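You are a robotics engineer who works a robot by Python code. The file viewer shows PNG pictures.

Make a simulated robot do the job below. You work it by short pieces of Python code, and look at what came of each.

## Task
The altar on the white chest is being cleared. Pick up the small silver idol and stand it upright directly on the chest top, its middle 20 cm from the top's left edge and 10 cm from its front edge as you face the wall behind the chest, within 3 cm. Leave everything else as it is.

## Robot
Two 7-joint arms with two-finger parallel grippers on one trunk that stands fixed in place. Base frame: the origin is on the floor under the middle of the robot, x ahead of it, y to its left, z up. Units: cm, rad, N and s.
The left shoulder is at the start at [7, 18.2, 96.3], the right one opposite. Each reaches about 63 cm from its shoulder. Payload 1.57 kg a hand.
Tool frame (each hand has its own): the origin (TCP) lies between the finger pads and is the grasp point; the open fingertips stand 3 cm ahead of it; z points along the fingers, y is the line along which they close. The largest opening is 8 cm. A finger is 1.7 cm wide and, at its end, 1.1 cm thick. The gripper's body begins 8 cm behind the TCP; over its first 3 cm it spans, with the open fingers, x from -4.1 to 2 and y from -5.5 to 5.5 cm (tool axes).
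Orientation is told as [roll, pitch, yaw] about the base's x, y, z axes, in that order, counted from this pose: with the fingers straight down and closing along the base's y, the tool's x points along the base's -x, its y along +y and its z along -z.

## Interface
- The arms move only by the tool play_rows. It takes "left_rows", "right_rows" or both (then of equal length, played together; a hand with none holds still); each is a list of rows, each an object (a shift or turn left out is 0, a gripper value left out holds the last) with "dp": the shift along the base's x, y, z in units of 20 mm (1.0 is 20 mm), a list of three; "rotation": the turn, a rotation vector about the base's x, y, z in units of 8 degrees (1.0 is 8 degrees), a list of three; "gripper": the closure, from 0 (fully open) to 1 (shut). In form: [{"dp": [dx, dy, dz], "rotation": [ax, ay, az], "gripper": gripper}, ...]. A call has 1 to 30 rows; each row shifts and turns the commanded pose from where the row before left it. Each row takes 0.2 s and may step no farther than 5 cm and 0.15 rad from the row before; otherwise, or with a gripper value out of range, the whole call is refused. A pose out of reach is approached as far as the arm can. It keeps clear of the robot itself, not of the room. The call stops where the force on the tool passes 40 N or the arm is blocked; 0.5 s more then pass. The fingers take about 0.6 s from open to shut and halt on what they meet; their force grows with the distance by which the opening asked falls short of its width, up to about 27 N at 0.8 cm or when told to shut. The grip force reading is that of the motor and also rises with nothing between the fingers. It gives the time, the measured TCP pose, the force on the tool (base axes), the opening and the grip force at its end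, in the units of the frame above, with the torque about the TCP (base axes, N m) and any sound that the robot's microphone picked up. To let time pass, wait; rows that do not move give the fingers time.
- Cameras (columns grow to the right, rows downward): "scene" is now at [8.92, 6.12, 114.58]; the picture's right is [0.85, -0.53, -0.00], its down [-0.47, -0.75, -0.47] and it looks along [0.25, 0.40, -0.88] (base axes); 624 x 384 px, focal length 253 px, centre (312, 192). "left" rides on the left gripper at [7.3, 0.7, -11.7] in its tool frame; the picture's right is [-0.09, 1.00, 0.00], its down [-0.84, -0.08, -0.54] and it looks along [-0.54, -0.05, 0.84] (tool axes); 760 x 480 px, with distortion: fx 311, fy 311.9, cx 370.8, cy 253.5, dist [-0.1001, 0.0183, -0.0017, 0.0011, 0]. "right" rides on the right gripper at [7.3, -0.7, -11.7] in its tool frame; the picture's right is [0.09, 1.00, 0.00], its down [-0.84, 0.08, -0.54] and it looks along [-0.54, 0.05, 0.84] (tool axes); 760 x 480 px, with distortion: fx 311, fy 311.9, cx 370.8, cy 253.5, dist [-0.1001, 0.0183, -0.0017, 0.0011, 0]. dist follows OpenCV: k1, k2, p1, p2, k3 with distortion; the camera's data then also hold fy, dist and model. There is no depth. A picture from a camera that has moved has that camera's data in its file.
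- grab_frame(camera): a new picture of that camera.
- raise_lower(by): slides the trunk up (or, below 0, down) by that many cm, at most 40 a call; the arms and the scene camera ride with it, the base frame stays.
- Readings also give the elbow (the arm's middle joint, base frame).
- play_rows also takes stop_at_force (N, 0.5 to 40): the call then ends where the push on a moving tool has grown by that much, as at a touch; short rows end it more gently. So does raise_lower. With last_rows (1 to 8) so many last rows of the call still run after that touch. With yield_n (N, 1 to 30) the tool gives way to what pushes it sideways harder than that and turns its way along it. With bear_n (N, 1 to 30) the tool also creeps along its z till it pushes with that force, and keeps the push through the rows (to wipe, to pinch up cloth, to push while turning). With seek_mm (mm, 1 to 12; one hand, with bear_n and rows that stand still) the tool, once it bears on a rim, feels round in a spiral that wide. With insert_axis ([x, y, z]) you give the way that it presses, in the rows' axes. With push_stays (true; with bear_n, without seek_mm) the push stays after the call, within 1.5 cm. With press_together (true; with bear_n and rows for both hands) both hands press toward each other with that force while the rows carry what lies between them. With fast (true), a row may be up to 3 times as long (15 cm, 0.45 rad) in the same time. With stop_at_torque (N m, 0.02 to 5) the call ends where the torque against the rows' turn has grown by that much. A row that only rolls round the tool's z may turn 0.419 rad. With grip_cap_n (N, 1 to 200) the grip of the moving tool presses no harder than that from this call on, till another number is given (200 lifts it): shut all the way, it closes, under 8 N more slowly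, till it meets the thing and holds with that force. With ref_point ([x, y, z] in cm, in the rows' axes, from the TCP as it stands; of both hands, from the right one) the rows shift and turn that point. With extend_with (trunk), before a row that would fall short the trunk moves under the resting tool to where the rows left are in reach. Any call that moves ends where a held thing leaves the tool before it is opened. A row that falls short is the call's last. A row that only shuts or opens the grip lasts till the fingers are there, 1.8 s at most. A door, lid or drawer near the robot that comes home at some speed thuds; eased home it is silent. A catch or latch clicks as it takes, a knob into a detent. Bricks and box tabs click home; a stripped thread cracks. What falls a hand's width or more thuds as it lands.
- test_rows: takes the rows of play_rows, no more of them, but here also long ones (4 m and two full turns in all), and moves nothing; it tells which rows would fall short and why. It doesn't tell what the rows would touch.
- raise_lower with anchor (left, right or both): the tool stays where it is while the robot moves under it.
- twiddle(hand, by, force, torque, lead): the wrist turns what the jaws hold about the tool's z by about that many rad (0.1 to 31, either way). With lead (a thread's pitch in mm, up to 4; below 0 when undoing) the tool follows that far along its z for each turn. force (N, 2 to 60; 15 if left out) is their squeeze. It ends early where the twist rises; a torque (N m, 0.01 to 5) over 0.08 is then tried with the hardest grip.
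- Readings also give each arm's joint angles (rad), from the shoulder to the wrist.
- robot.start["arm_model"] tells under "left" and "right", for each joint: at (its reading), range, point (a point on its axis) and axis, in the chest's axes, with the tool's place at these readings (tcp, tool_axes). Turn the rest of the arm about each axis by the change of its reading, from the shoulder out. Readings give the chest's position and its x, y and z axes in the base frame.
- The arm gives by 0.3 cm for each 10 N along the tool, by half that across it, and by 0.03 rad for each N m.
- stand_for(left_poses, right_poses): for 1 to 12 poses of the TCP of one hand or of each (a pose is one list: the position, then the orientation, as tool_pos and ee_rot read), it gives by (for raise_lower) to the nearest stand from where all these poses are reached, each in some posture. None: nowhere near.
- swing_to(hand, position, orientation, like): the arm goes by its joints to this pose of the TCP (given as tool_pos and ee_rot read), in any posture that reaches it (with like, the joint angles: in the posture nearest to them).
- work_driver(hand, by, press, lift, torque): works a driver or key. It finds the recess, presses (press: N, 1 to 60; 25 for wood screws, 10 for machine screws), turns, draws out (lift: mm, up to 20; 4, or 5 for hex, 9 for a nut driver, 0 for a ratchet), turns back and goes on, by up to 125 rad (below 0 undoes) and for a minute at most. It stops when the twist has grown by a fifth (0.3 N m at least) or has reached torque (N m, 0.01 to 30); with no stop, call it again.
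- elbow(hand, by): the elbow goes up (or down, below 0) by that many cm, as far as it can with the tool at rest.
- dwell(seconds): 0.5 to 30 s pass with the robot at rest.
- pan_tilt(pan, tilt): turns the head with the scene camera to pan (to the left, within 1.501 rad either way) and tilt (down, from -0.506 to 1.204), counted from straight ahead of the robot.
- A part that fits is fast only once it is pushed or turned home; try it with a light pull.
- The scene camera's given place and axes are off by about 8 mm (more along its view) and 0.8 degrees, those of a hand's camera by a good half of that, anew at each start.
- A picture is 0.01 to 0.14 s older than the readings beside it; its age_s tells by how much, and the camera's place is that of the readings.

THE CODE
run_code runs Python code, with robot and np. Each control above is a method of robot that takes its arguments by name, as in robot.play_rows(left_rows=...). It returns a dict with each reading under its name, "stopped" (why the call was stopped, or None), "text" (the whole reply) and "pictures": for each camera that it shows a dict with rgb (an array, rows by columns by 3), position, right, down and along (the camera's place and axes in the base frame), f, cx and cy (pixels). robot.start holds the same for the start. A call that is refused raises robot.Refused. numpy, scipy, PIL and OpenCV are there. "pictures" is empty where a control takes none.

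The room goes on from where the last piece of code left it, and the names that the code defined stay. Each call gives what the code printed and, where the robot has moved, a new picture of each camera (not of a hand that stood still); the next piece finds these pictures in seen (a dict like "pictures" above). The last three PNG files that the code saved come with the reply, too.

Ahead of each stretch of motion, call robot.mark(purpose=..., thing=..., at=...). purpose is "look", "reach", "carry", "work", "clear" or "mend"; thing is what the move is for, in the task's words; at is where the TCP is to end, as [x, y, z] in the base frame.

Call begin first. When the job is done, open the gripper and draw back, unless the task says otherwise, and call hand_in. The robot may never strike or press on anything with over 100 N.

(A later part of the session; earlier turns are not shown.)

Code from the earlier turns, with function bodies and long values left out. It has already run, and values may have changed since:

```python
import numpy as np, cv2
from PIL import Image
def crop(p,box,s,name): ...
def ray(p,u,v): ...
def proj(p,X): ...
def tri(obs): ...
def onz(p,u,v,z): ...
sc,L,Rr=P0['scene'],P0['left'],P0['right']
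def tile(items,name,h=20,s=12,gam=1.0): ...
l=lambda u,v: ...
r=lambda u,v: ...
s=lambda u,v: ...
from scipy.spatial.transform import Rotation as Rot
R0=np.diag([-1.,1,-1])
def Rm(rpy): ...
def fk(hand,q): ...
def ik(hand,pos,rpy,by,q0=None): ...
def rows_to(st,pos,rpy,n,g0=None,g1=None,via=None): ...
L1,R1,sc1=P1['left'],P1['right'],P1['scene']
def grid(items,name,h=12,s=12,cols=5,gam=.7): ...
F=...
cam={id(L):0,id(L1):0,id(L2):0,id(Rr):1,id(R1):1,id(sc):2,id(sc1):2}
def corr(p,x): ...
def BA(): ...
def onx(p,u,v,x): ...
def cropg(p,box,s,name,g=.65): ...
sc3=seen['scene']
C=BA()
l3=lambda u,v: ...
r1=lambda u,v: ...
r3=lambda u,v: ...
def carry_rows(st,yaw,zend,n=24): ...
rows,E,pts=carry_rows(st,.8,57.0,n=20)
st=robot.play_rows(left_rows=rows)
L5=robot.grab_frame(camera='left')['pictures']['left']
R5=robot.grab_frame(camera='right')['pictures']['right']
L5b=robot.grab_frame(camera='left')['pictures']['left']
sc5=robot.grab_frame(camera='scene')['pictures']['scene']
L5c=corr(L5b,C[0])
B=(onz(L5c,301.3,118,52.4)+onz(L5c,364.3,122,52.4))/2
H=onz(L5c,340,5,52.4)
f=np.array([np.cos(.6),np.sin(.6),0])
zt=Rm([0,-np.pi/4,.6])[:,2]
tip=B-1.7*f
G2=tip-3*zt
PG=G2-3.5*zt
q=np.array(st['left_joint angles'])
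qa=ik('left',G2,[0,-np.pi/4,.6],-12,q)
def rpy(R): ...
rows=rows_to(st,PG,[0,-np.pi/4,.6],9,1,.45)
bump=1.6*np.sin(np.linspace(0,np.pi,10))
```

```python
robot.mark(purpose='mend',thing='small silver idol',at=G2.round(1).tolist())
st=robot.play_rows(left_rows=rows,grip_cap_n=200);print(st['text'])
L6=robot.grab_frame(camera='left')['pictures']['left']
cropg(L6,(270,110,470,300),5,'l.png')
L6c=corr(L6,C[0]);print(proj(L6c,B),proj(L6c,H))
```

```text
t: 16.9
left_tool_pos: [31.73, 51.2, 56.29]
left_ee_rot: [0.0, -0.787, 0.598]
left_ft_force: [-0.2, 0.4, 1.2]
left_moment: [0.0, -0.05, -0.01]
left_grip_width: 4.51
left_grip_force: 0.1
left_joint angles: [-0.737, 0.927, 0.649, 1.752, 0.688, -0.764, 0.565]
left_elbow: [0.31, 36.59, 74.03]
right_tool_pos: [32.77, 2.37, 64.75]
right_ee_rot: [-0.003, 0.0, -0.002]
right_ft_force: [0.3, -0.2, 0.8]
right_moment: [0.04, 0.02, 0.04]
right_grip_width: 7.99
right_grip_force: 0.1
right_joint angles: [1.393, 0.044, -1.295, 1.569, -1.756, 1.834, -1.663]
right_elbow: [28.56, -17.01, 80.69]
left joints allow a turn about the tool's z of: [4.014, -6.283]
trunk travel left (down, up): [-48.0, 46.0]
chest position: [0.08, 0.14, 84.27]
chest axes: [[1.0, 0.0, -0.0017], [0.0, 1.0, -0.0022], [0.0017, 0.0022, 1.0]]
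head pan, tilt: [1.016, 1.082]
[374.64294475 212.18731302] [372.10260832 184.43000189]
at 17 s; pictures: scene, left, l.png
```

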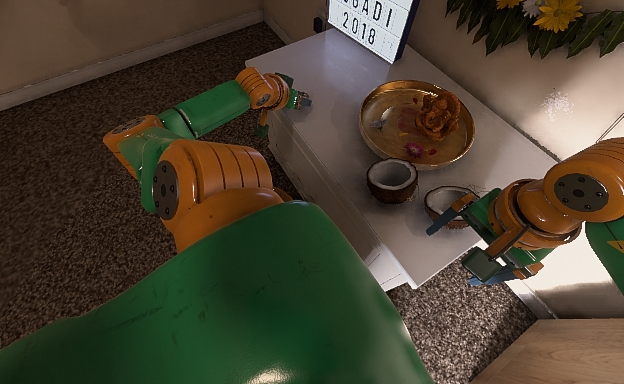

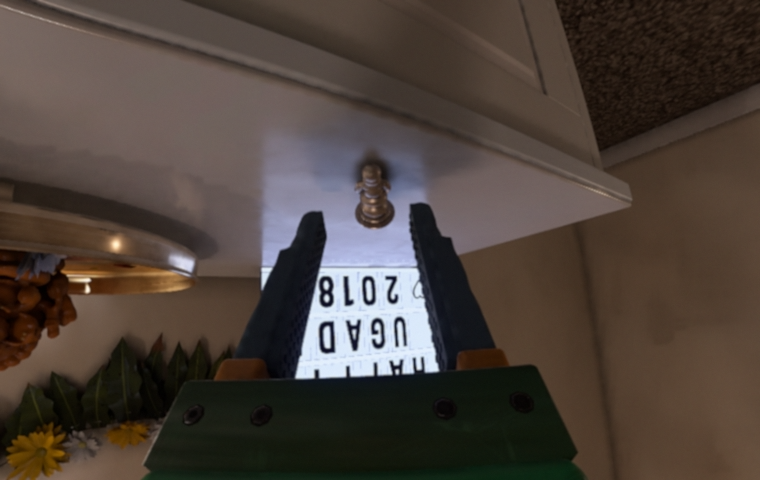

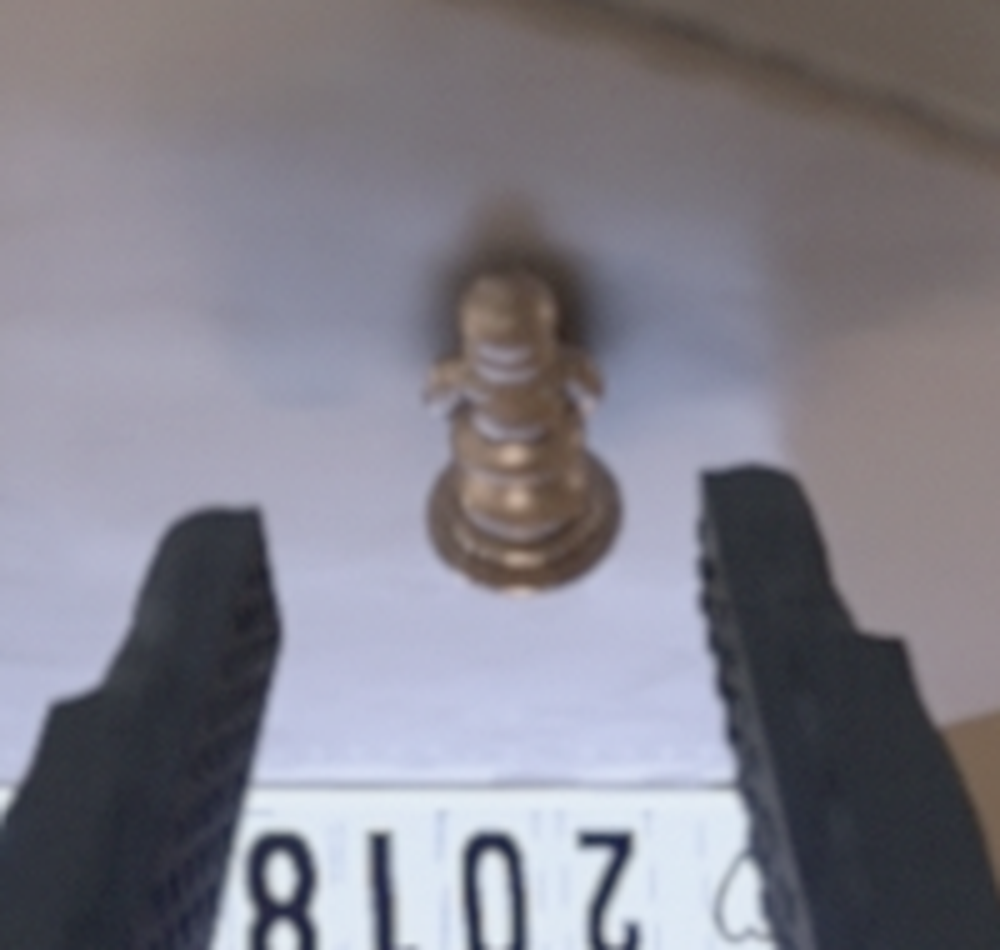

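```python
cam.update({id(L5b):0,id(L6):0})
F['FL']=[(L,723,94),(sc,253,92),(sc3,245,61),(L5b,633,209),(L6,631,206)]
grid([(L5b,633,209),(L6,631,206),(L5b,166,283),(L6,262,267),(L6,400,113)],'a.png')
F['sg1']+=[(L5b,166,283),(L6,262,267)]
C=BA();L5c=corr(L5b,C[0]);L6c=corr(L6,C[0])
for A5,A6 in ((L5c,L6c),(L5b,L6)):
  l5=lambda u,v:(A5,269.5+u/7,-.5+v/7);l6=lambda u,v:(A6,269.5+u/5,109.5+v/5)
  for nm,o in dict(baseR=[l5(222,825),l6(427,515)],baseL=[l5(664,862),l6(623,510)],basetop=[l5(443,953),l6(526,597)],elR=[l5(295,385),l6(440,400)],elL=[l5(655,412),l6(590,398)],shR=[l5(320,225),l6(447,378)],shL=[l5(635,250),l6(577,368)],head=[l5(492,10),l6(508,320)],hipR=[l5(310,510),l6(452,435)],hipL=[l5(630,535),l6(585,430)]).items():
    print(nm,*tri(o))
  print('FL',tri([(A5,633,209),(A6,631,206)]))
  for z in (50.5,51,51.5): print(z,onz(A5,580,111,z),onz(A6,400,113,z))
```

```text
[[ 0.086 -0.095 -0.587 -0.012  0.005 -0.006]
 [-0.011  0.28  -0.239 -0.002  0.001  0.005]
 [ 0.264  0.191  0.047 -0.01  -0.004 -0.004]] 0.6425117174621245
yp [50.36 29.86 52.75] [0.14 0.17 0.17] [50.03 29.72 52.56]
rp [60.69 36.95 52.87] [0.27 0.2  0.24] [60.26 36.83 53.31]
yp2 [43.74 26.63 52.83] [0.14 0.19 0.25] [43.94 26.32 52.2 ]
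FR [29.46  0.74 50.99] [0.13 0.18 0.17] [29.32  0.99 51.  ]
sg1 [67.08 53.53 51.26] [0.25 0.18 0.15] [67.45 53.73 50.9 ]
sg2 [62.29 82.99 51.53] [0.47 0.63 0.39] [60.82 80.48 52.03]
head [51.02 34.15 57.03] [0.15 0.17 0.16] [50.52 33.89 56.91]
FL [29.04 78.98 50.99] [0.14 0.27 0.17] [29.73 79.77 50.75]
baseR [37.65 53.83 52.2 ] [0.03, 0.03]
baseL [36.04 56.06 52.38] [0.0, 0.0]
basetop [36.58 54.75 53.6 ] [0.02, 0.02]
elR [35.27 52.8  51.61] [0.02, 0.02]
elL [34.08 54.29 51.81] [0.04, 0.04]
shR [34.39 52.39 51.75] [0.02, 0.02]
shL [33.48 53.67 51.77] [0.01, 0.01]
head [33.11 52.49 51.56] [0.01, 0.01]
hipR [35.71 53.2  51.84] [0.02, 0.02]
hipL [34.66 54.59 51.95] [0.04, 0.04]
FL (array([29.05, 79.06, 50.97]), [0.0, 0.0])
50.5 [29.13 65.27 50.5 ] [29.15 51.73 50.5 ]
51 [29.12 64.65 51.  ] [28.61 51.29 51.  ]
51.5 [29.11 64.04 51.5 ] [28.07 50.84 51.5 ]
baseR [38.04 53.95 51.95] [0.04, 0.04]
baseL [36.42 56.16 52.16] [0.07, 0.07]
basetop [36.98 54.86 53.36] [0.09, 0.09]
elR [35.65 52.93 51.39] [0.05, 0.05]
elL [34.47 54.41 51.62] [0.11, 0.11]
shR [34.78 52.53 51.55] [0.05, 0.05]
shL [33.87 53.81 51.59] [0.08, 0.08]
head [33.49 52.64 51.38] [0.06, 0.06]
hipR [36.1  53.32 51.62] [0.05, 0.05]
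hipL [35.05 54.71 51.76] [0.11, 0.11]
FL (array([29.59, 78.82, 50.83]), [0.01, 0.01])
50.5 [29.57 65.18 50.5 ] [29.44 51.73 50.5 ]
51 [29.56 64.57 51.  ] [28.92 51.3  51.  ]
51.5 [29.55 63.97 51.5 ] [28.39 50.87 51.5 ]
at 17 s; pictures: a.png
```

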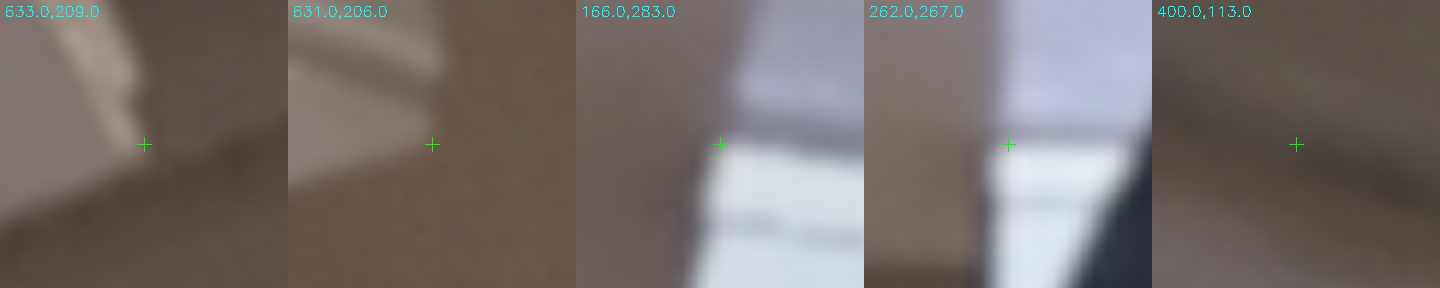

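```python
G2=np.array([34.0,53.0,54.0])
robot.mark(purpose='mend',thing='small silver idol',at=[34.0,53.0,53.5])
st=robot.play_rows(left_rows=rows_to(st,G2,[0,-np.pi/4,.605],8)+[{'dp':[0,0,-.04]}]*11,stop_at_force=2.5);print(st['text'])
L7=robot.grab_frame(camera='left')['pictures']['left']
cropg(L7,(270,130,470,320),5,'l.png')
```

```text
t: 20.7
left_tool_pos: [33.9, 53.03, 53.74]
left_ee_rot: [-0.001, -0.786, 0.608]
left_ft_force: [-0.6, -0.3, -0.8]
left_moment: [-0.02, -0.01, -0.02]
left_grip_width: 4.51
left_grip_force: 0.0
left_joint angles: [-0.513, 1.004, 0.403, 1.496, 0.707, -0.646, 0.543]
left_elbow: [3.57, 36.97, 73.6]
right_tool_pos: [32.77, 2.38, 64.75]
right_ee_rot: [-0.003, 0.0, -0.002]
right_ft_force: [0.1, 0.2, 0.5]
right_moment: [0.0, -0.03, -0.01]
right_grip_width: 7.99
right_grip_force: 0.0
right_joint angles: [1.393, 0.044, -1.295, 1.571, -1.756, 1.834, -1.663]
right_elbow: [28.56, -17.01, 80.69]
left joints allow a turn about the tool's z of: [4.538, -5.411]
trunk travel left (down, up): [-48.0, 46.0]
chest position: [0.1, 0.14, 84.26]
chest axes: [[1.0, 0.0, -0.0018], [0.0, 1.0, -0.0022], [0.0018, 0.0022, 1.0]]
head pan, tilt: [1.016, 1.082]
stopped in row 15 (left hand): the force on the tool changed by as much as was asked; the commanded pose now lies on the row's line, as far along as the tool got
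at 21 s; pictures: scene, left, l.png
```

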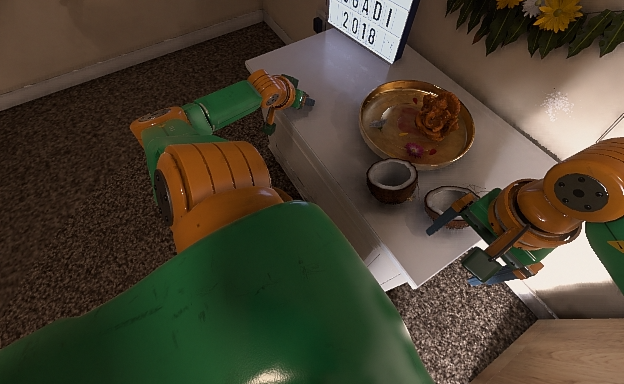

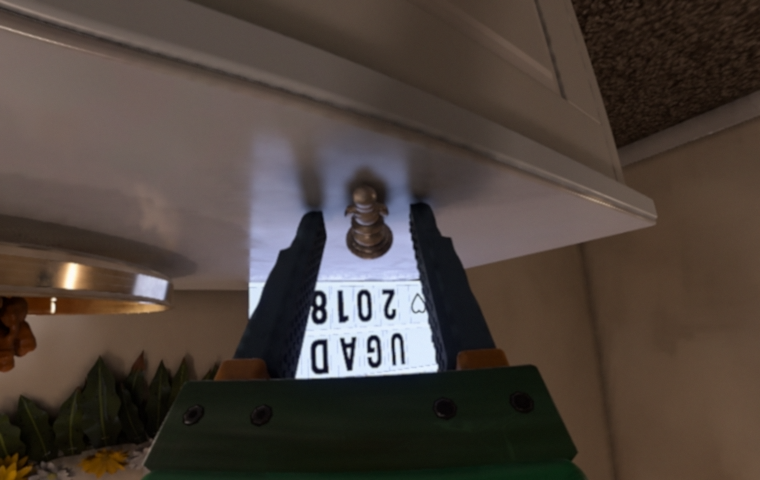

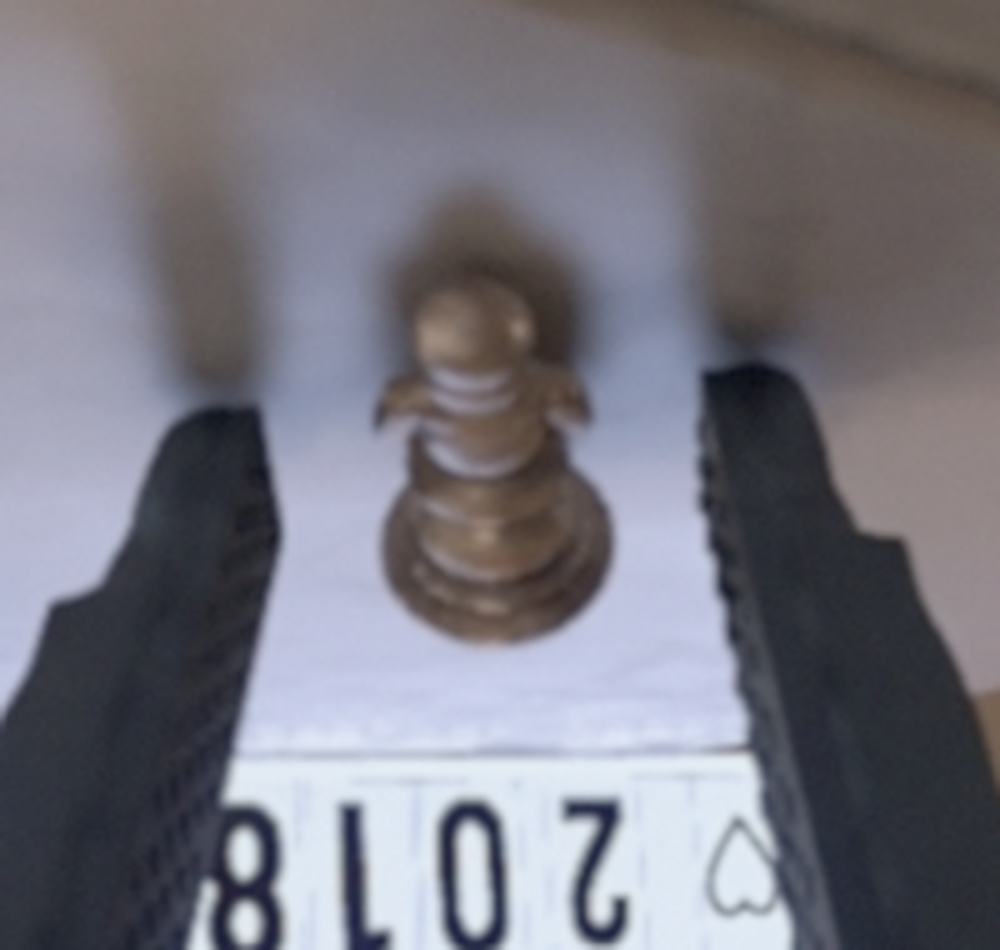

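```python
L7c=corr(L7,C[0]);T=np.array(st['left_tool_pos']);Rt=Rm(st['left_ee_rot'])
for A5,A7 in ((L5c,L7c),(L5b,L7)):
  l5=lambda u,v:(A5,269.5+u/7,-.5+v/7);l7=lambda u,v:(A7,269.5+u/5,129.5+v/5)
  for nm,o in dict(baseR=[l5(222,825),l7(382,545)],baseL=[l5(664,862),l7(613,535)],elR=[l5(275,370),l7(376,415)],elL=[l5(682,395),l7(594,408)],shR=[l5(320,225),l7(403,395)],shL=[l5(635,250),l7(562,385)],head=[l5(492,10),l7(476,335)],hipR=[l5(310,510),l7(410,462)],hipL=[l5(630,535),l7(568,452)]).items():
    X,e=tri(o);print(nm,X,e,(Rt.T@(X-T)).round(2))
  for uv,y in (((258,408),-2.33),((280,535),-2.33),((703,371),2.33),((702,500),2.33)):
    o,d=ray(*l7(*uv));o=Rt.T@(o-T);d=Rt.T@d;print('pad corner',(o+d*(2.95-o[2])/d[2]).round(2))
ims=[robot.grab_frame(camera='left')['pictures']['left']['rgb'].astype(float) for _ in range(3)]
q=dict(L7);q['rgb']=np.mean(ims,0);cropg(q,(325,170,415,265),10,'l.png',.55)
```

```text
baseR [37.51 53.78 52.37] [0.04, 0.04] [-1.43 -1.44  3.37]
baseL [35.98 56.03 52.45] [0.01, 0.01] [-1.5   1.28  3.33]
elR [35.25 52.64 51.66] [0.0, 0.0] [ 0.85 -1.09  2.1 ]
elL [33.89 54.38 51.81] [0.01, 0.01] [0.83 1.12 1.9 ]
shR [34.36 52.42 51.78] [0.06, 0.06] [ 1.37 -0.76  1.41]
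shL [33.44 53.69 51.82] [0.02, 0.02] [1.36 0.81 1.36]
head [33.06 52.5  51.64] [0.04, 0.04] [2.19 0.05 0.78]
hipR [35.61 53.17 52.  ] [0.04, 0.04] [ 0.18 -0.86  2.28]
hipL [34.62 54.57 52.03] [0.03, 0.03] [0.17 0.85 2.25]
pad corner [ 0.63 -2.46  2.95]
pad corner [-0.96 -2.48  2.95]
pad corner [0.65 2.32 2.95]
pad corner [-0.91  2.28  2.95]
baseR [37.86 53.88 52.16] [0.02, 0.02] [-1.52 -1.56  3.76]
baseL [36.35 56.11 52.26] [0.06, 0.06] [-1.62  1.13  3.71]
elR [35.59 52.76 51.5 ] [0.06, 0.06] [ 0.71 -1.18  2.46]
elL [34.26 54.49 51.67] [0.06, 0.06] [0.67 0.99 2.26]
shR [34.72 52.55 51.63] [0.01, 0.01] [ 1.21 -0.86  1.77]
shL [33.81 53.81 51.68] [0.04, 0.04] [1.19 0.69 1.72]
head [33.43 52.64 51.51] [0.02, 0.02] [ 2.01 -0.05  1.15]
hipR [35.96 53.28 51.82] [0.03, 0.03] [ 0.06 -0.97  2.66]
hipL [34.98 54.68 51.87] [0.09, 0.09] [0.03 0.74 2.61]
pad corner [ 0.68 -2.53  2.95]
pad corner [-0.84 -2.56  2.95]
pad corner [0.67 2.09 2.95]
pad corner [-0.83  2.04  2.95]
at 21 s; pictures: l.png
```

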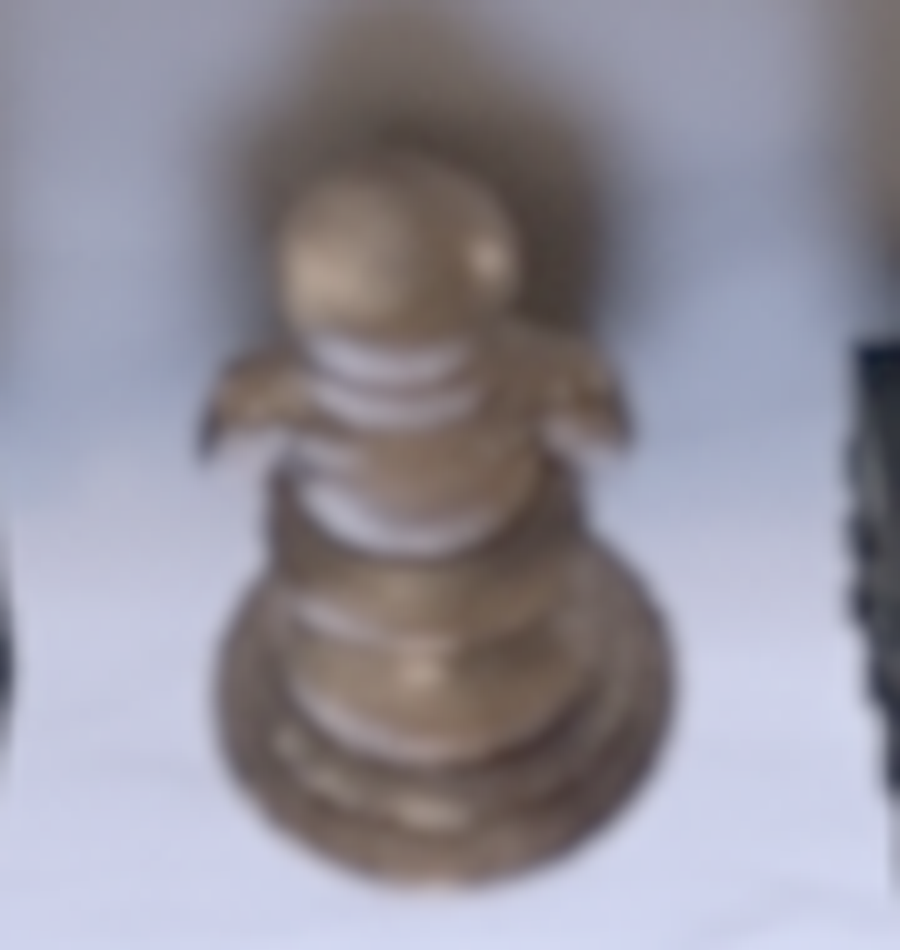

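```python
d=(-0.58*f+[0,0,.0])/2/3
rows=[{'dp':d.tolist(),'gripper':g} for g in (.5,.56,.62)]+[{'gripper':g} for g in (.67,.72,.78,.84)]+[{}]*2
st=robot.play_rows(left_rows=rows);print(st['text'])
L8=robot.grab_frame(camera='left')['pictures']['left']
cropg(L8,(270,130,470,320),5,'l.png')
```

```text
t: 23.1
left_tool_pos: [33.52, 52.65, 53.76]
left_ee_rot: [0.002, -0.783, 0.607]
left_ft_force: [-0.1, 0.0, 3.0]
left_mean force: [0.09, 0.47, 1.48]
left_moment: [0.02, -0.04, 0.02]
left_grip_width: 2.04
left_grip_force: 25.2
left_joint angles: [-0.545, 0.99, 0.433, 1.529, 0.691, -0.66, 0.552]
left_elbow: [2.94, 36.91, 73.87]
right_tool_pos: [32.76, 2.36, 64.75]
right_ee_rot: [-0.003, 0.0, -0.002]
right_ft_force: [-0.4, -0.5, -0.4]
right_mean force: [-0.17, 0.02, -0.17]
right_moment: [0.01, -0.01, -0.03]
right_grip_width: 7.99
right_grip_force: 0.1
right_joint angles: [1.393, 0.042, -1.295, 1.569, -1.756, 1.833, -1.663]
right_elbow: [28.56, -17.01, 80.69]
left joints allow a turn about the tool's z of: [4.538, -5.411]
trunk travel left (down, up): [-48.0, 46.0]
chest position: [0.06, 0.11, 84.27]
chest axes: [[1.0, 0.0001, -0.0014], [-0.0001, 1.0, -0.0018], [0.0014, 0.0018, 1.0]]
head pan, tilt: [1.016, 1.082]
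at 23 s; pictures: scene, left, l.png
```

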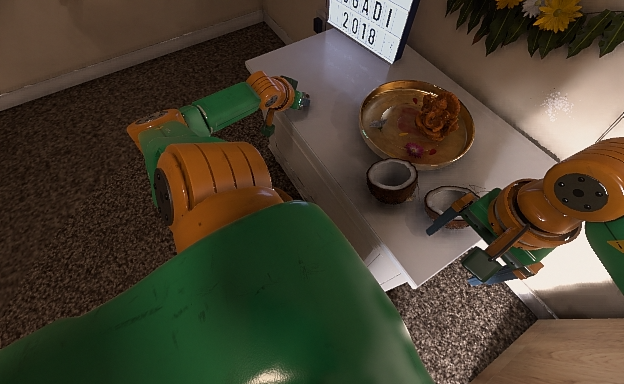

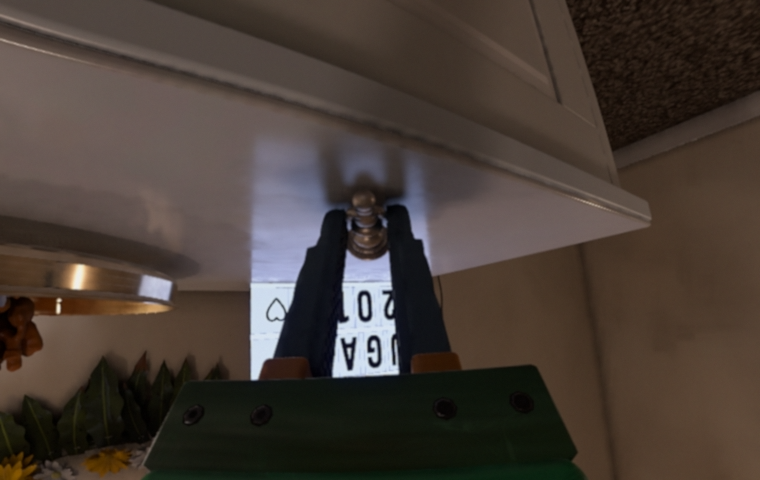

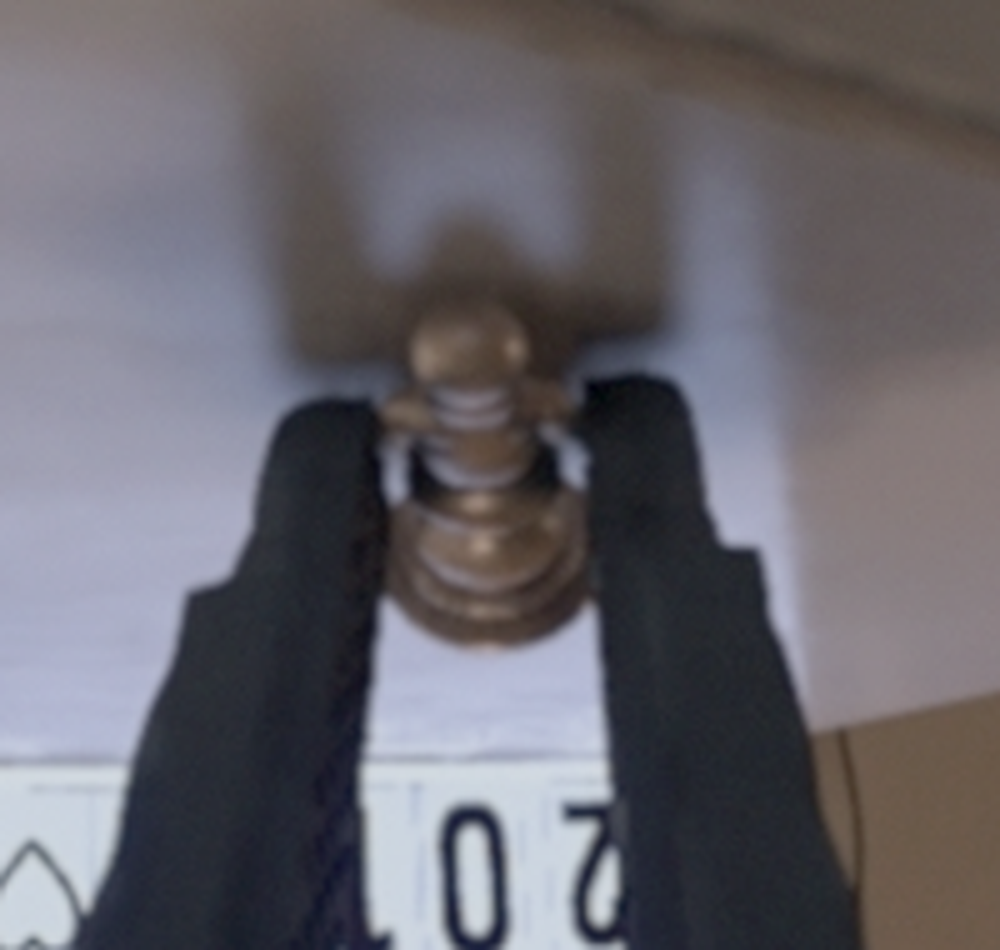

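```python
phi=np.radians(55);yawP=.82;fp=np.array([np.cos(yawP),np.sin(yawP),0])
TP=np.array([39.1,59.0,56.3])-2.12*fp
rowsA=rows_to(st,TP,[0,-phi,yawP],8)
sm=lambda a:(lambda c:c*c*(3-2*c))(np.clip(a,0,1))
t=np.linspace(0,1,9);zz=sm(t/.5)*(TP[2]-st['left_tool_pos'][2]);hh=sm((t-.1)/.9)
for i,r_ in enumerate(rowsA): r_['dp']=[*((TP-st['left_tool_pos'])[:2]*(hh[i+1]-hh[i])/2).tolist(),float(zz[i+1]-zz[i])/2]
def roll_rows(ax,total):
    w=np.array([.3,.65,1,1,1,1,1,1,1,1,.65,.3]);w=w/w.sum()*total
    return [{'rotation':(ax*a/np.radians(8)).tolist()} for a in w]
ax=Rm([0,-phi,yawP])[:,2]
tx=robot.test_rows(left_rows=rowsA+roll_rows(ax,-np.pi)+[{'dp':[0,0,-.5]}]*2)['text'];print(tx)
if 'every row' in tx:
    robot.mark(purpose='mend',thing='small silver idol',at=TP.round(1).tolist())
    st=robot.play_rows(left_rows=rowsA);print(st['text'])
    L9=robot.grab_frame(camera='left')['pictures']['left']
    cropg(L9,(270,130,470,320),5,'l.png')
```

```text
every row is in reach
t: 25.3
left_tool_pos: [37.74, 57.58, 56.21]
left_ee_rot: [-0.008, -0.966, 0.825]
left_ft_force: [-0.2, 0.1, -0.7]
left_moment: [-0.01, 0.02, -0.01]
left_grip_width: 2.07
left_grip_force: 25.4
left_joint angles: [-0.103, 0.897, 0.278, 1.299, 0.307, -0.675, 0.735]
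left_elbow: [7.94, 35.39, 70.94]
right_tool_pos: [32.78, 2.38, 64.75]
right_ee_rot: [-0.003, 0.0, -0.002]
right_ft_force: [-0.1, -0.1, -0.3]
right_moment: [-0.01, -0.01, 0.01]
right_grip_width: 7.99
right_grip_force: 0.1
right_joint angles: [1.393, 0.044, -1.295, 1.573, -1.756, 1.834, -1.662]
right_elbow: [28.56, -17.01, 80.69]
left joints allow a turn about the tool's z of: [4.887, -5.236]
trunk travel left (down, up): [-48.0, 46.0]
chest position: [0.12, 0.15, 84.27]
chest axes: [[1.0, 0.0, -0.0022], [0.0, 1.0, -0.0024], [0.0022, 0.0024, 1.0]]
head pan, tilt: [1.016, 1.082]
at 25 s; pictures: scene, left, l.png
```

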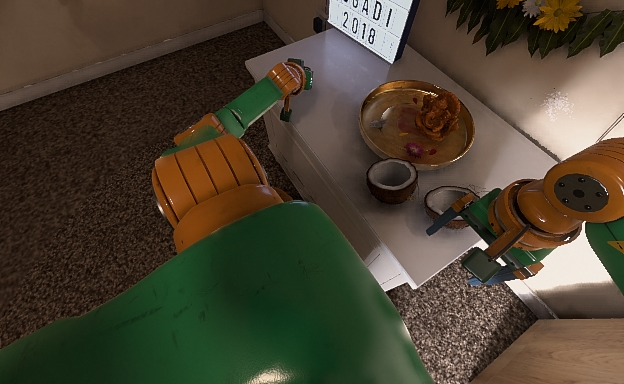

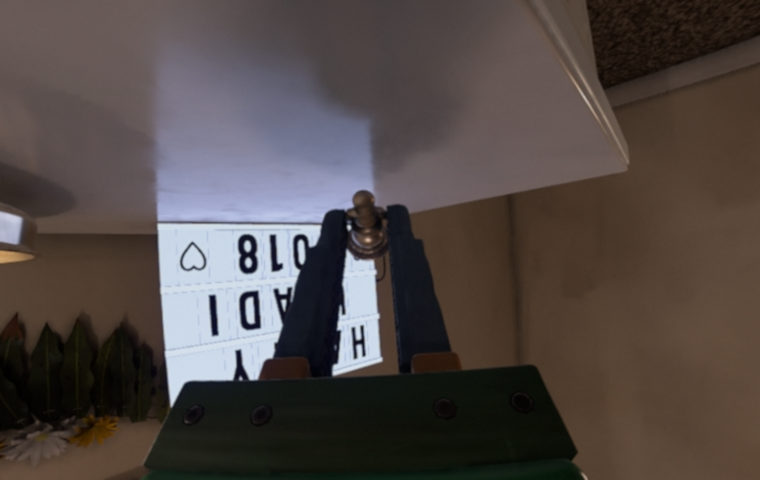

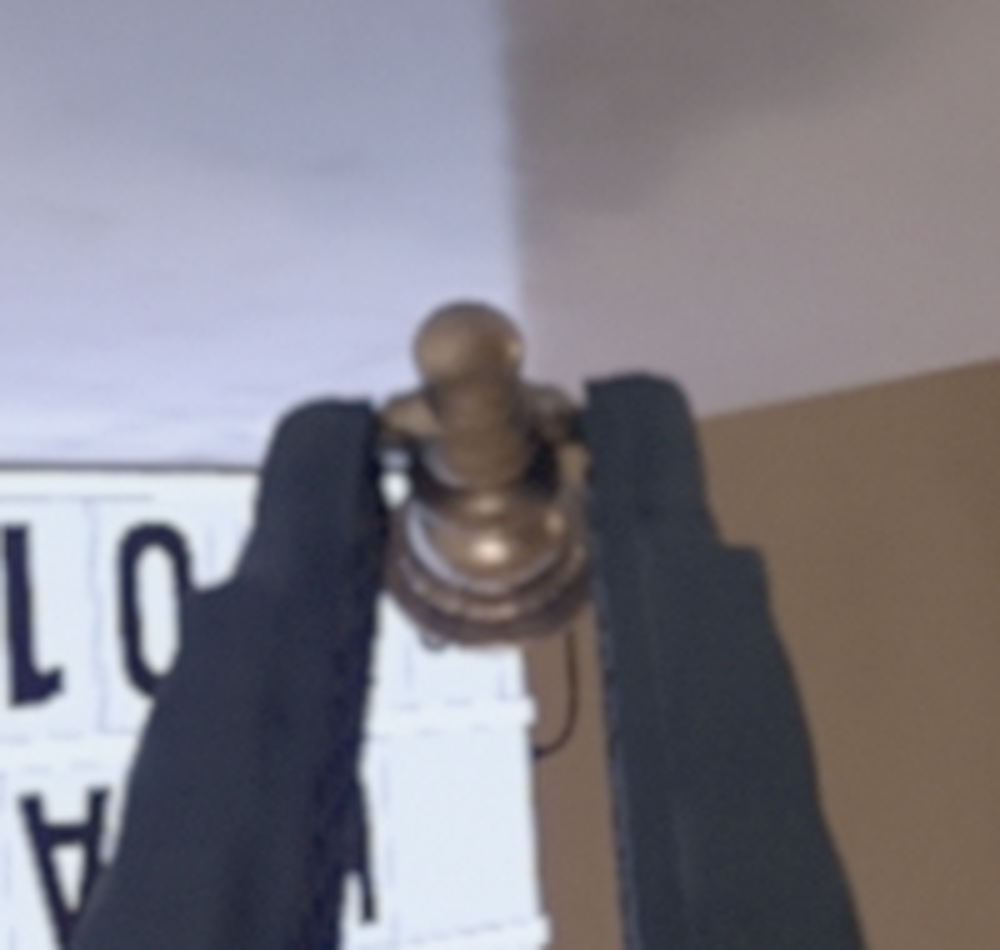

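```python
rowsB=roll_rows(ax,np.pi)
tx=robot.test_rows(left_rows=rowsB+[{'dp':[0,0,-.5]}]*2)['text'];print(tx)
if 'every row' in tx:
    robot.mark(purpose='mend',thing='small silver idol',at=TP.round(1).tolist())
    st=robot.play_rows(left_rows=rowsB);print(st['text'])
    L10=robot.grab_frame(camera='left')['pictures']['left'];s10=robot.grab_frame(camera='scene')['pictures']['scene']
    cropg(L10,(270,130,470,320),5,'l.png');cropg(s10,(250,30,350,120),9,'s.png')
    Rt=Rm(st['left_ee_rot']);print('up',Rt@np.array([3.65,.1,-2.57])/4.47,'base',st['left_tool_pos']+Rt@[-1.88,-.05,3.9])
```

```text
every row is in reach
t: 28.3
left_tool_pos: [37.73, 57.6, 56.22]
left_ee_rot: [-0.003, 0.953, -2.325]
left_ft_force: [-0.5, -0.8, -0.9]
left_moment: [0.0, 0.01, 0.02]
left_grip_width: 2.07
left_grip_force: 26.8
left_joint angles: [0.25, 1.412, -0.819, 1.297, 0.232, -0.522, -1.445]
left_elbow: [9.67, 39.43, 79.83]
right_tool_pos: [32.78, 2.38, 64.75]
right_ee_rot: [-0.003, 0.0, -0.002]
right_ft_force: [-0.4, 1.0, -0.8]
right_moment: [0.02, 0.01, 0.02]
right_grip_width: 7.99
right_grip_force: 0.1
right_joint angles: [1.393, 0.044, -1.295, 1.573, -1.756, 1.834, -1.662]
right_elbow: [28.56, -17.01, 80.69]
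left joints allow a turn about the tool's z of: [1.745, -6.283]
trunk travel left (down, up): [-48.0, 46.0]
chest position: [0.13, 0.16, 84.27]
chest axes: [[1.0, 0.0, -0.0023], [0.0, 1.0, -0.0025], [0.0023, 0.0025, 1.0]]
head pan, tilt: [1.016, 1.082]
up [ 0.02055285 -0.0133149   0.99861064] base [39.11607546 59.1654766  52.4285652 ]
at 28 s; pictures: scene, left, l.png, s.png
```

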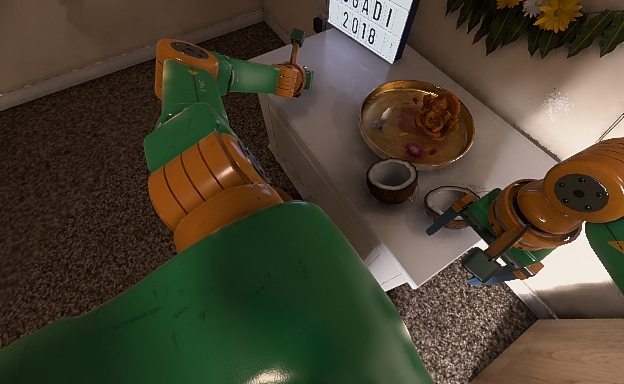

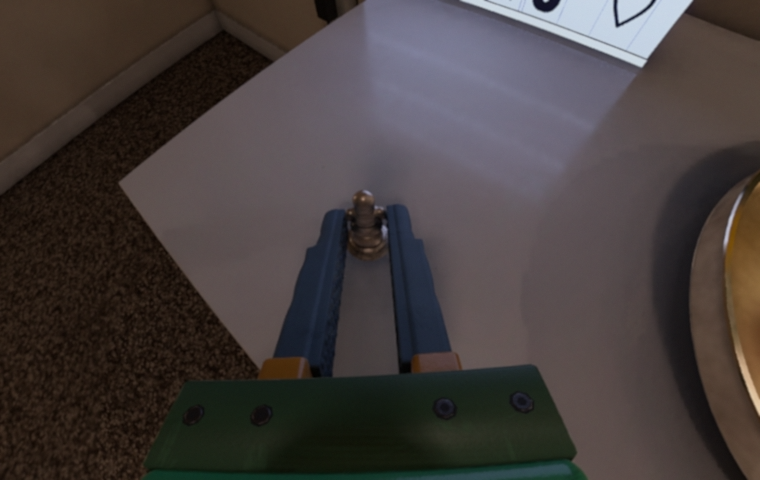

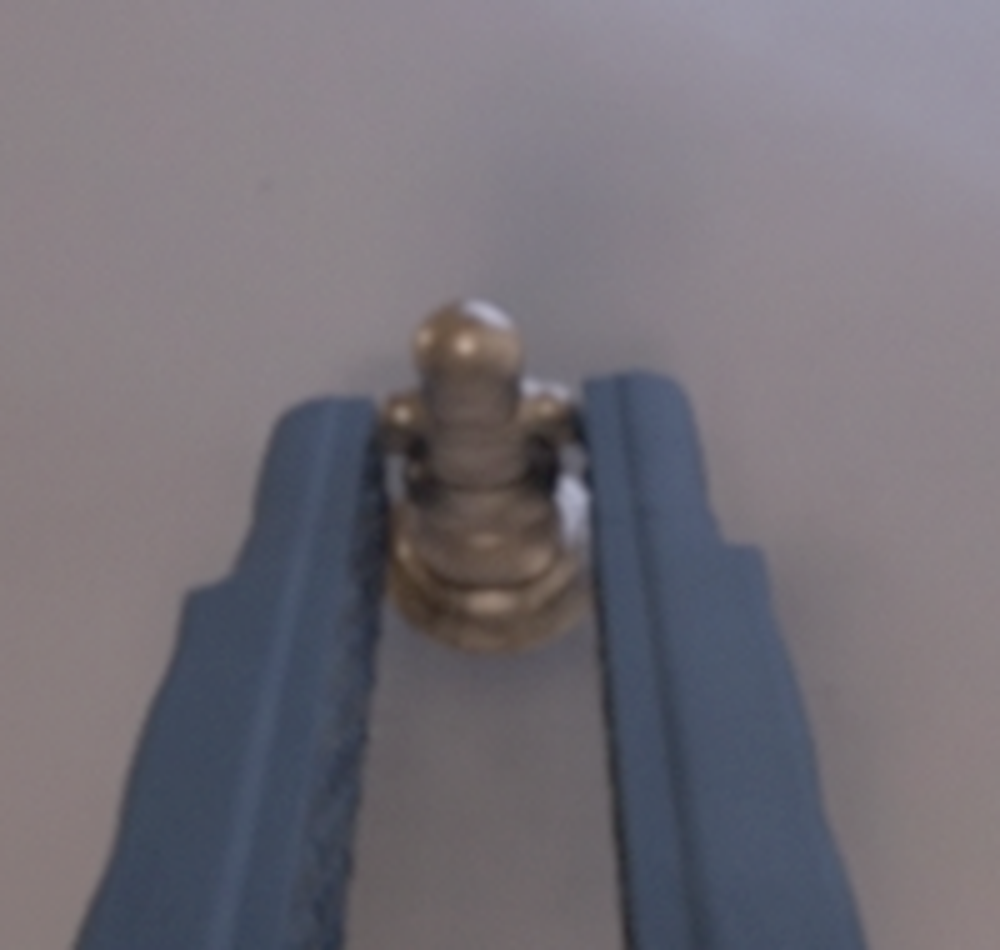

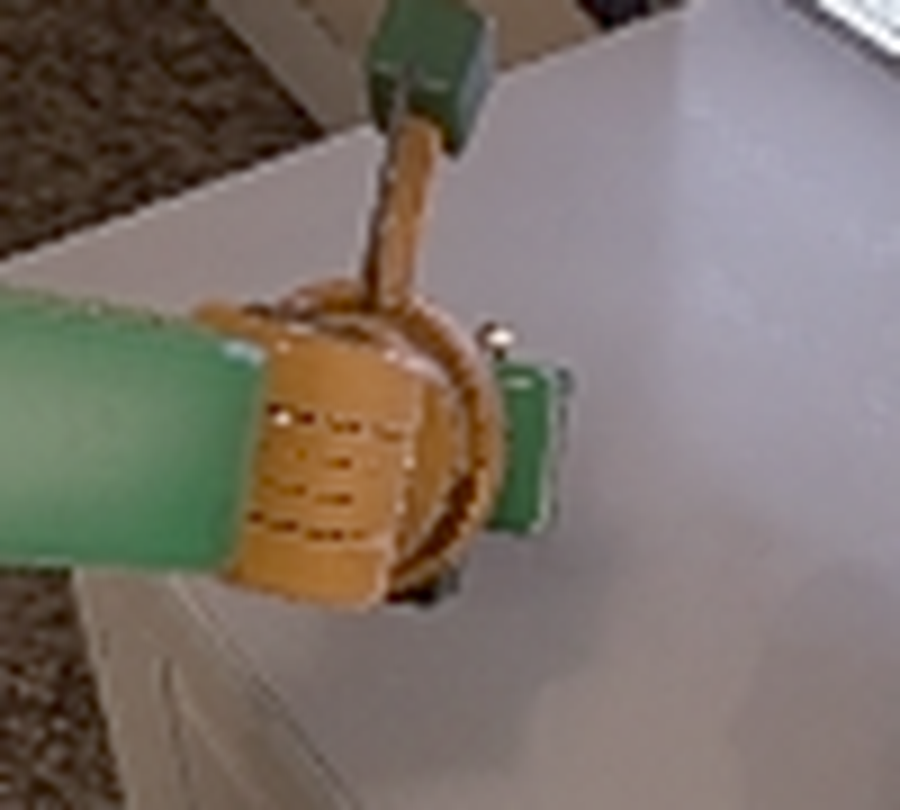

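```python
L10c=corr(L10,C[0]);cn=onz(L10c,118,183,51)
print('corner',cn,onz(L10,118,183,51),'left edge',onz(L10c,330,24,51),'front',onz(L10c,250,376,51))
if np.linalg.norm(cn[:2]-[29.1,79])<1.3:
    robot.mark(purpose='carry',thing='small silver idol',at=[37.7,57.6,54.8])
    st=robot.play_rows(left_rows=[{'dp':[0,0,-.14]}]*3+[{'dp':[0,0,-.04]}]*13,stop_at_force=2.0);print(st['text'])
    L11=robot.grab_frame(camera='left')['pictures']['left']
    cropg(L11,(270,130,470,320),5,'l.png')
```

```text
corner [28.98 78.68 51.  ] [29.22 78.78 51.  ] left edge [53.23 78.69 51.  ] front [28.27 58.88 51.  ]
t: 31.9
left_tool_pos: [37.87, 57.59, 54.65]
left_ee_rot: [0.0, 0.953, -2.32]
left_ft_force: [-0.5, 0.0, -0.4]
left_moment: [0.01, -0.03, -0.01]
left_grip_width: 2.07
left_grip_force: 26.0
left_joint angles: [0.258, 1.337, -0.815, 1.215, 0.183, -0.494, -1.445]
left_elbow: [10.15, 39.09, 78.07]
right_tool_pos: [32.78, 2.38, 64.75]
right_ee_rot: [-0.003, 0.0, -0.002]
right_ft_force: [-0.1, -0.2, -0.5]
right_moment: [-0.03, 0.03, -0.02]
right_grip_width: 7.99
right_grip_force: 0.0
right_joint angles: [1.393, 0.044, -1.295, 1.573, -1.756, 1.834, -1.662]
right_elbow: [28.56, -17.01, 80.69]
left joints allow a turn about the tool's z of: [1.745, -6.283]
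trunk travel left (down, up): [-48.0, 46.0]
chest position: [0.13, 0.15, 84.27]
chest axes: [[1.0, 0.0, -0.0022], [0.0, 1.0, -0.0024], [0.0022, 0.0024, 1.0]]
head pan, tilt: [1.016, 1.082]
stopped in row 16 (left hand): the force on the tool changed by as much as was asked; the commanded pose now lies on the row's line, as far along as the tool got
at 32 s; pictures: scene, left, l.png
```

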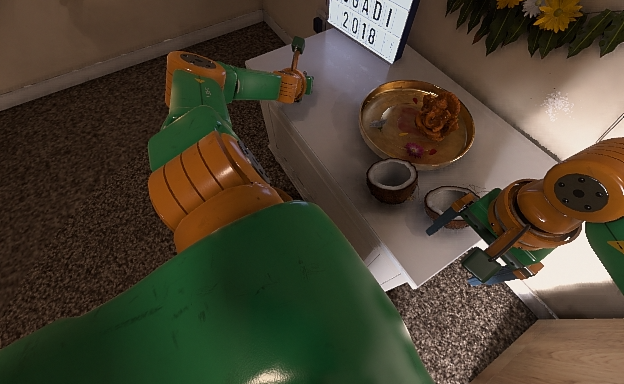

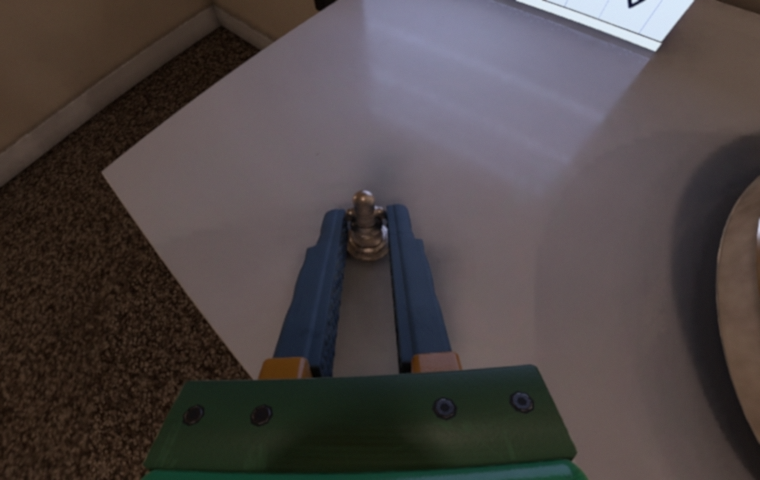

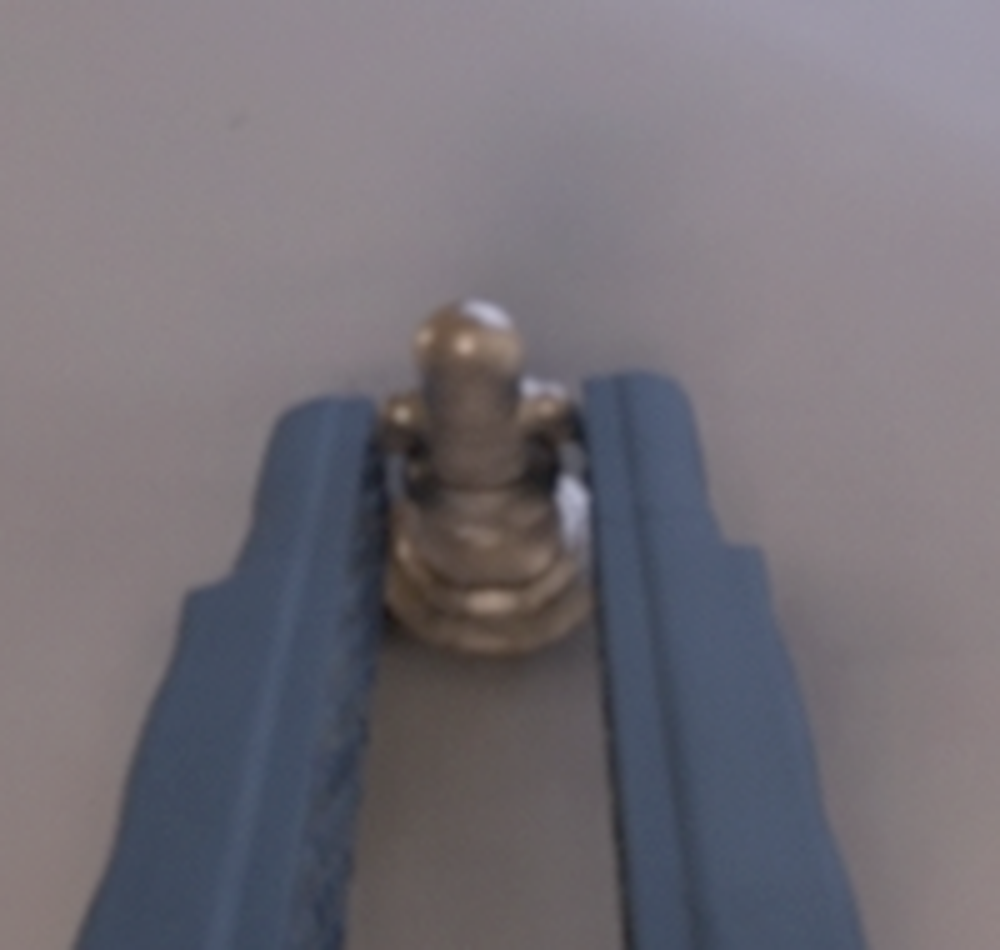

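```python
T=np.array(st['left_tool_pos']);Rt=Rm(st['left_ee_rot']);E=T-7*Rt[:,2]+[0,0,5]
back=rows_to(st,E,st['left_ee_rot'],8,.3,0)
rows=[{'gripper':g} for g in (.77,.70,.62,.48,.3)]+back
tx=robot.test_rows(left_rows=rows)['text'];print(tx)
if 'every row' in tx:
    robot.mark(purpose='clear',thing='small silver idol',at=E.round(1).tolist())
    st=robot.play_rows(left_rows=rows);print(st['text'])
    L12=robot.grab_frame(camera='left')['pictures']['left'];s12=robot.grab_frame(camera='scene')['pictures']['scene'];R12=robot.grab_frame(camera='right')['pictures']['right']
    L12c=corr(L12,C[0]);print(proj(L12c,[39.2,59.15,51]),proj(L12c,[39.2,59.15,56]))
    cropg(L12,(270,170,470,360),5,'l.png');cropg(s12,(250,30,350,120),9,'s.png')
    Image.fromarray(np.hstack([R1['rgb'][170:450,360:760],R12['rgb'][170:450,360:760]])).resize((1600,560)).save('r.png')
```

```text
every row is in reach
t: 35.2
left_tool_pos: [33.84, 53.32, 63.79]
left_ee_rot: [-0.006, 0.952, -2.327]
left_ft_force: [-0.4, -0.3, -0.4]
left_moment: [-0.02, 0.01, 0.0]
left_grip_width: 7.92
left_grip_force: 0.0
left_joint angles: [0.168, 1.911, -0.916, 1.892, 0.227, -0.689, -1.047]
left_elbow: [7.64, 39.44, 90.0]
right_tool_pos: [32.77, 2.38, 64.75]
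right_ee_rot: [-0.003, 0.0, -0.002]
right_ft_force: [-1.0, 0.1, 0.8]
right_moment: [0.05, -0.01, -0.01]
right_grip_width: 7.99
right_grip_force: 0.0
right_joint angles: [1.393, 0.044, -1.295, 1.571, -1.756, 1.834, -1.662]
right_elbow: [28.56, -17.01, 80.69]
left joints allow a turn about the tool's z of: [3.316, -4.538]
trunk travel left (down, up): [-48.0, 46.0]
chest position: [0.11, 0.14, 84.27]
chest axes: [[1.0, 0.0, -0.002], [0.0, 1.0, -0.0023], [0.002, 0.0023, 1.0]]
head pan, tilt: [1.016, 1.082]
[375.51834283 220.72553709] [371.86995142 192.01033394]
at 35 s; pictures: scene, left, l.png, s.png, r.png
```

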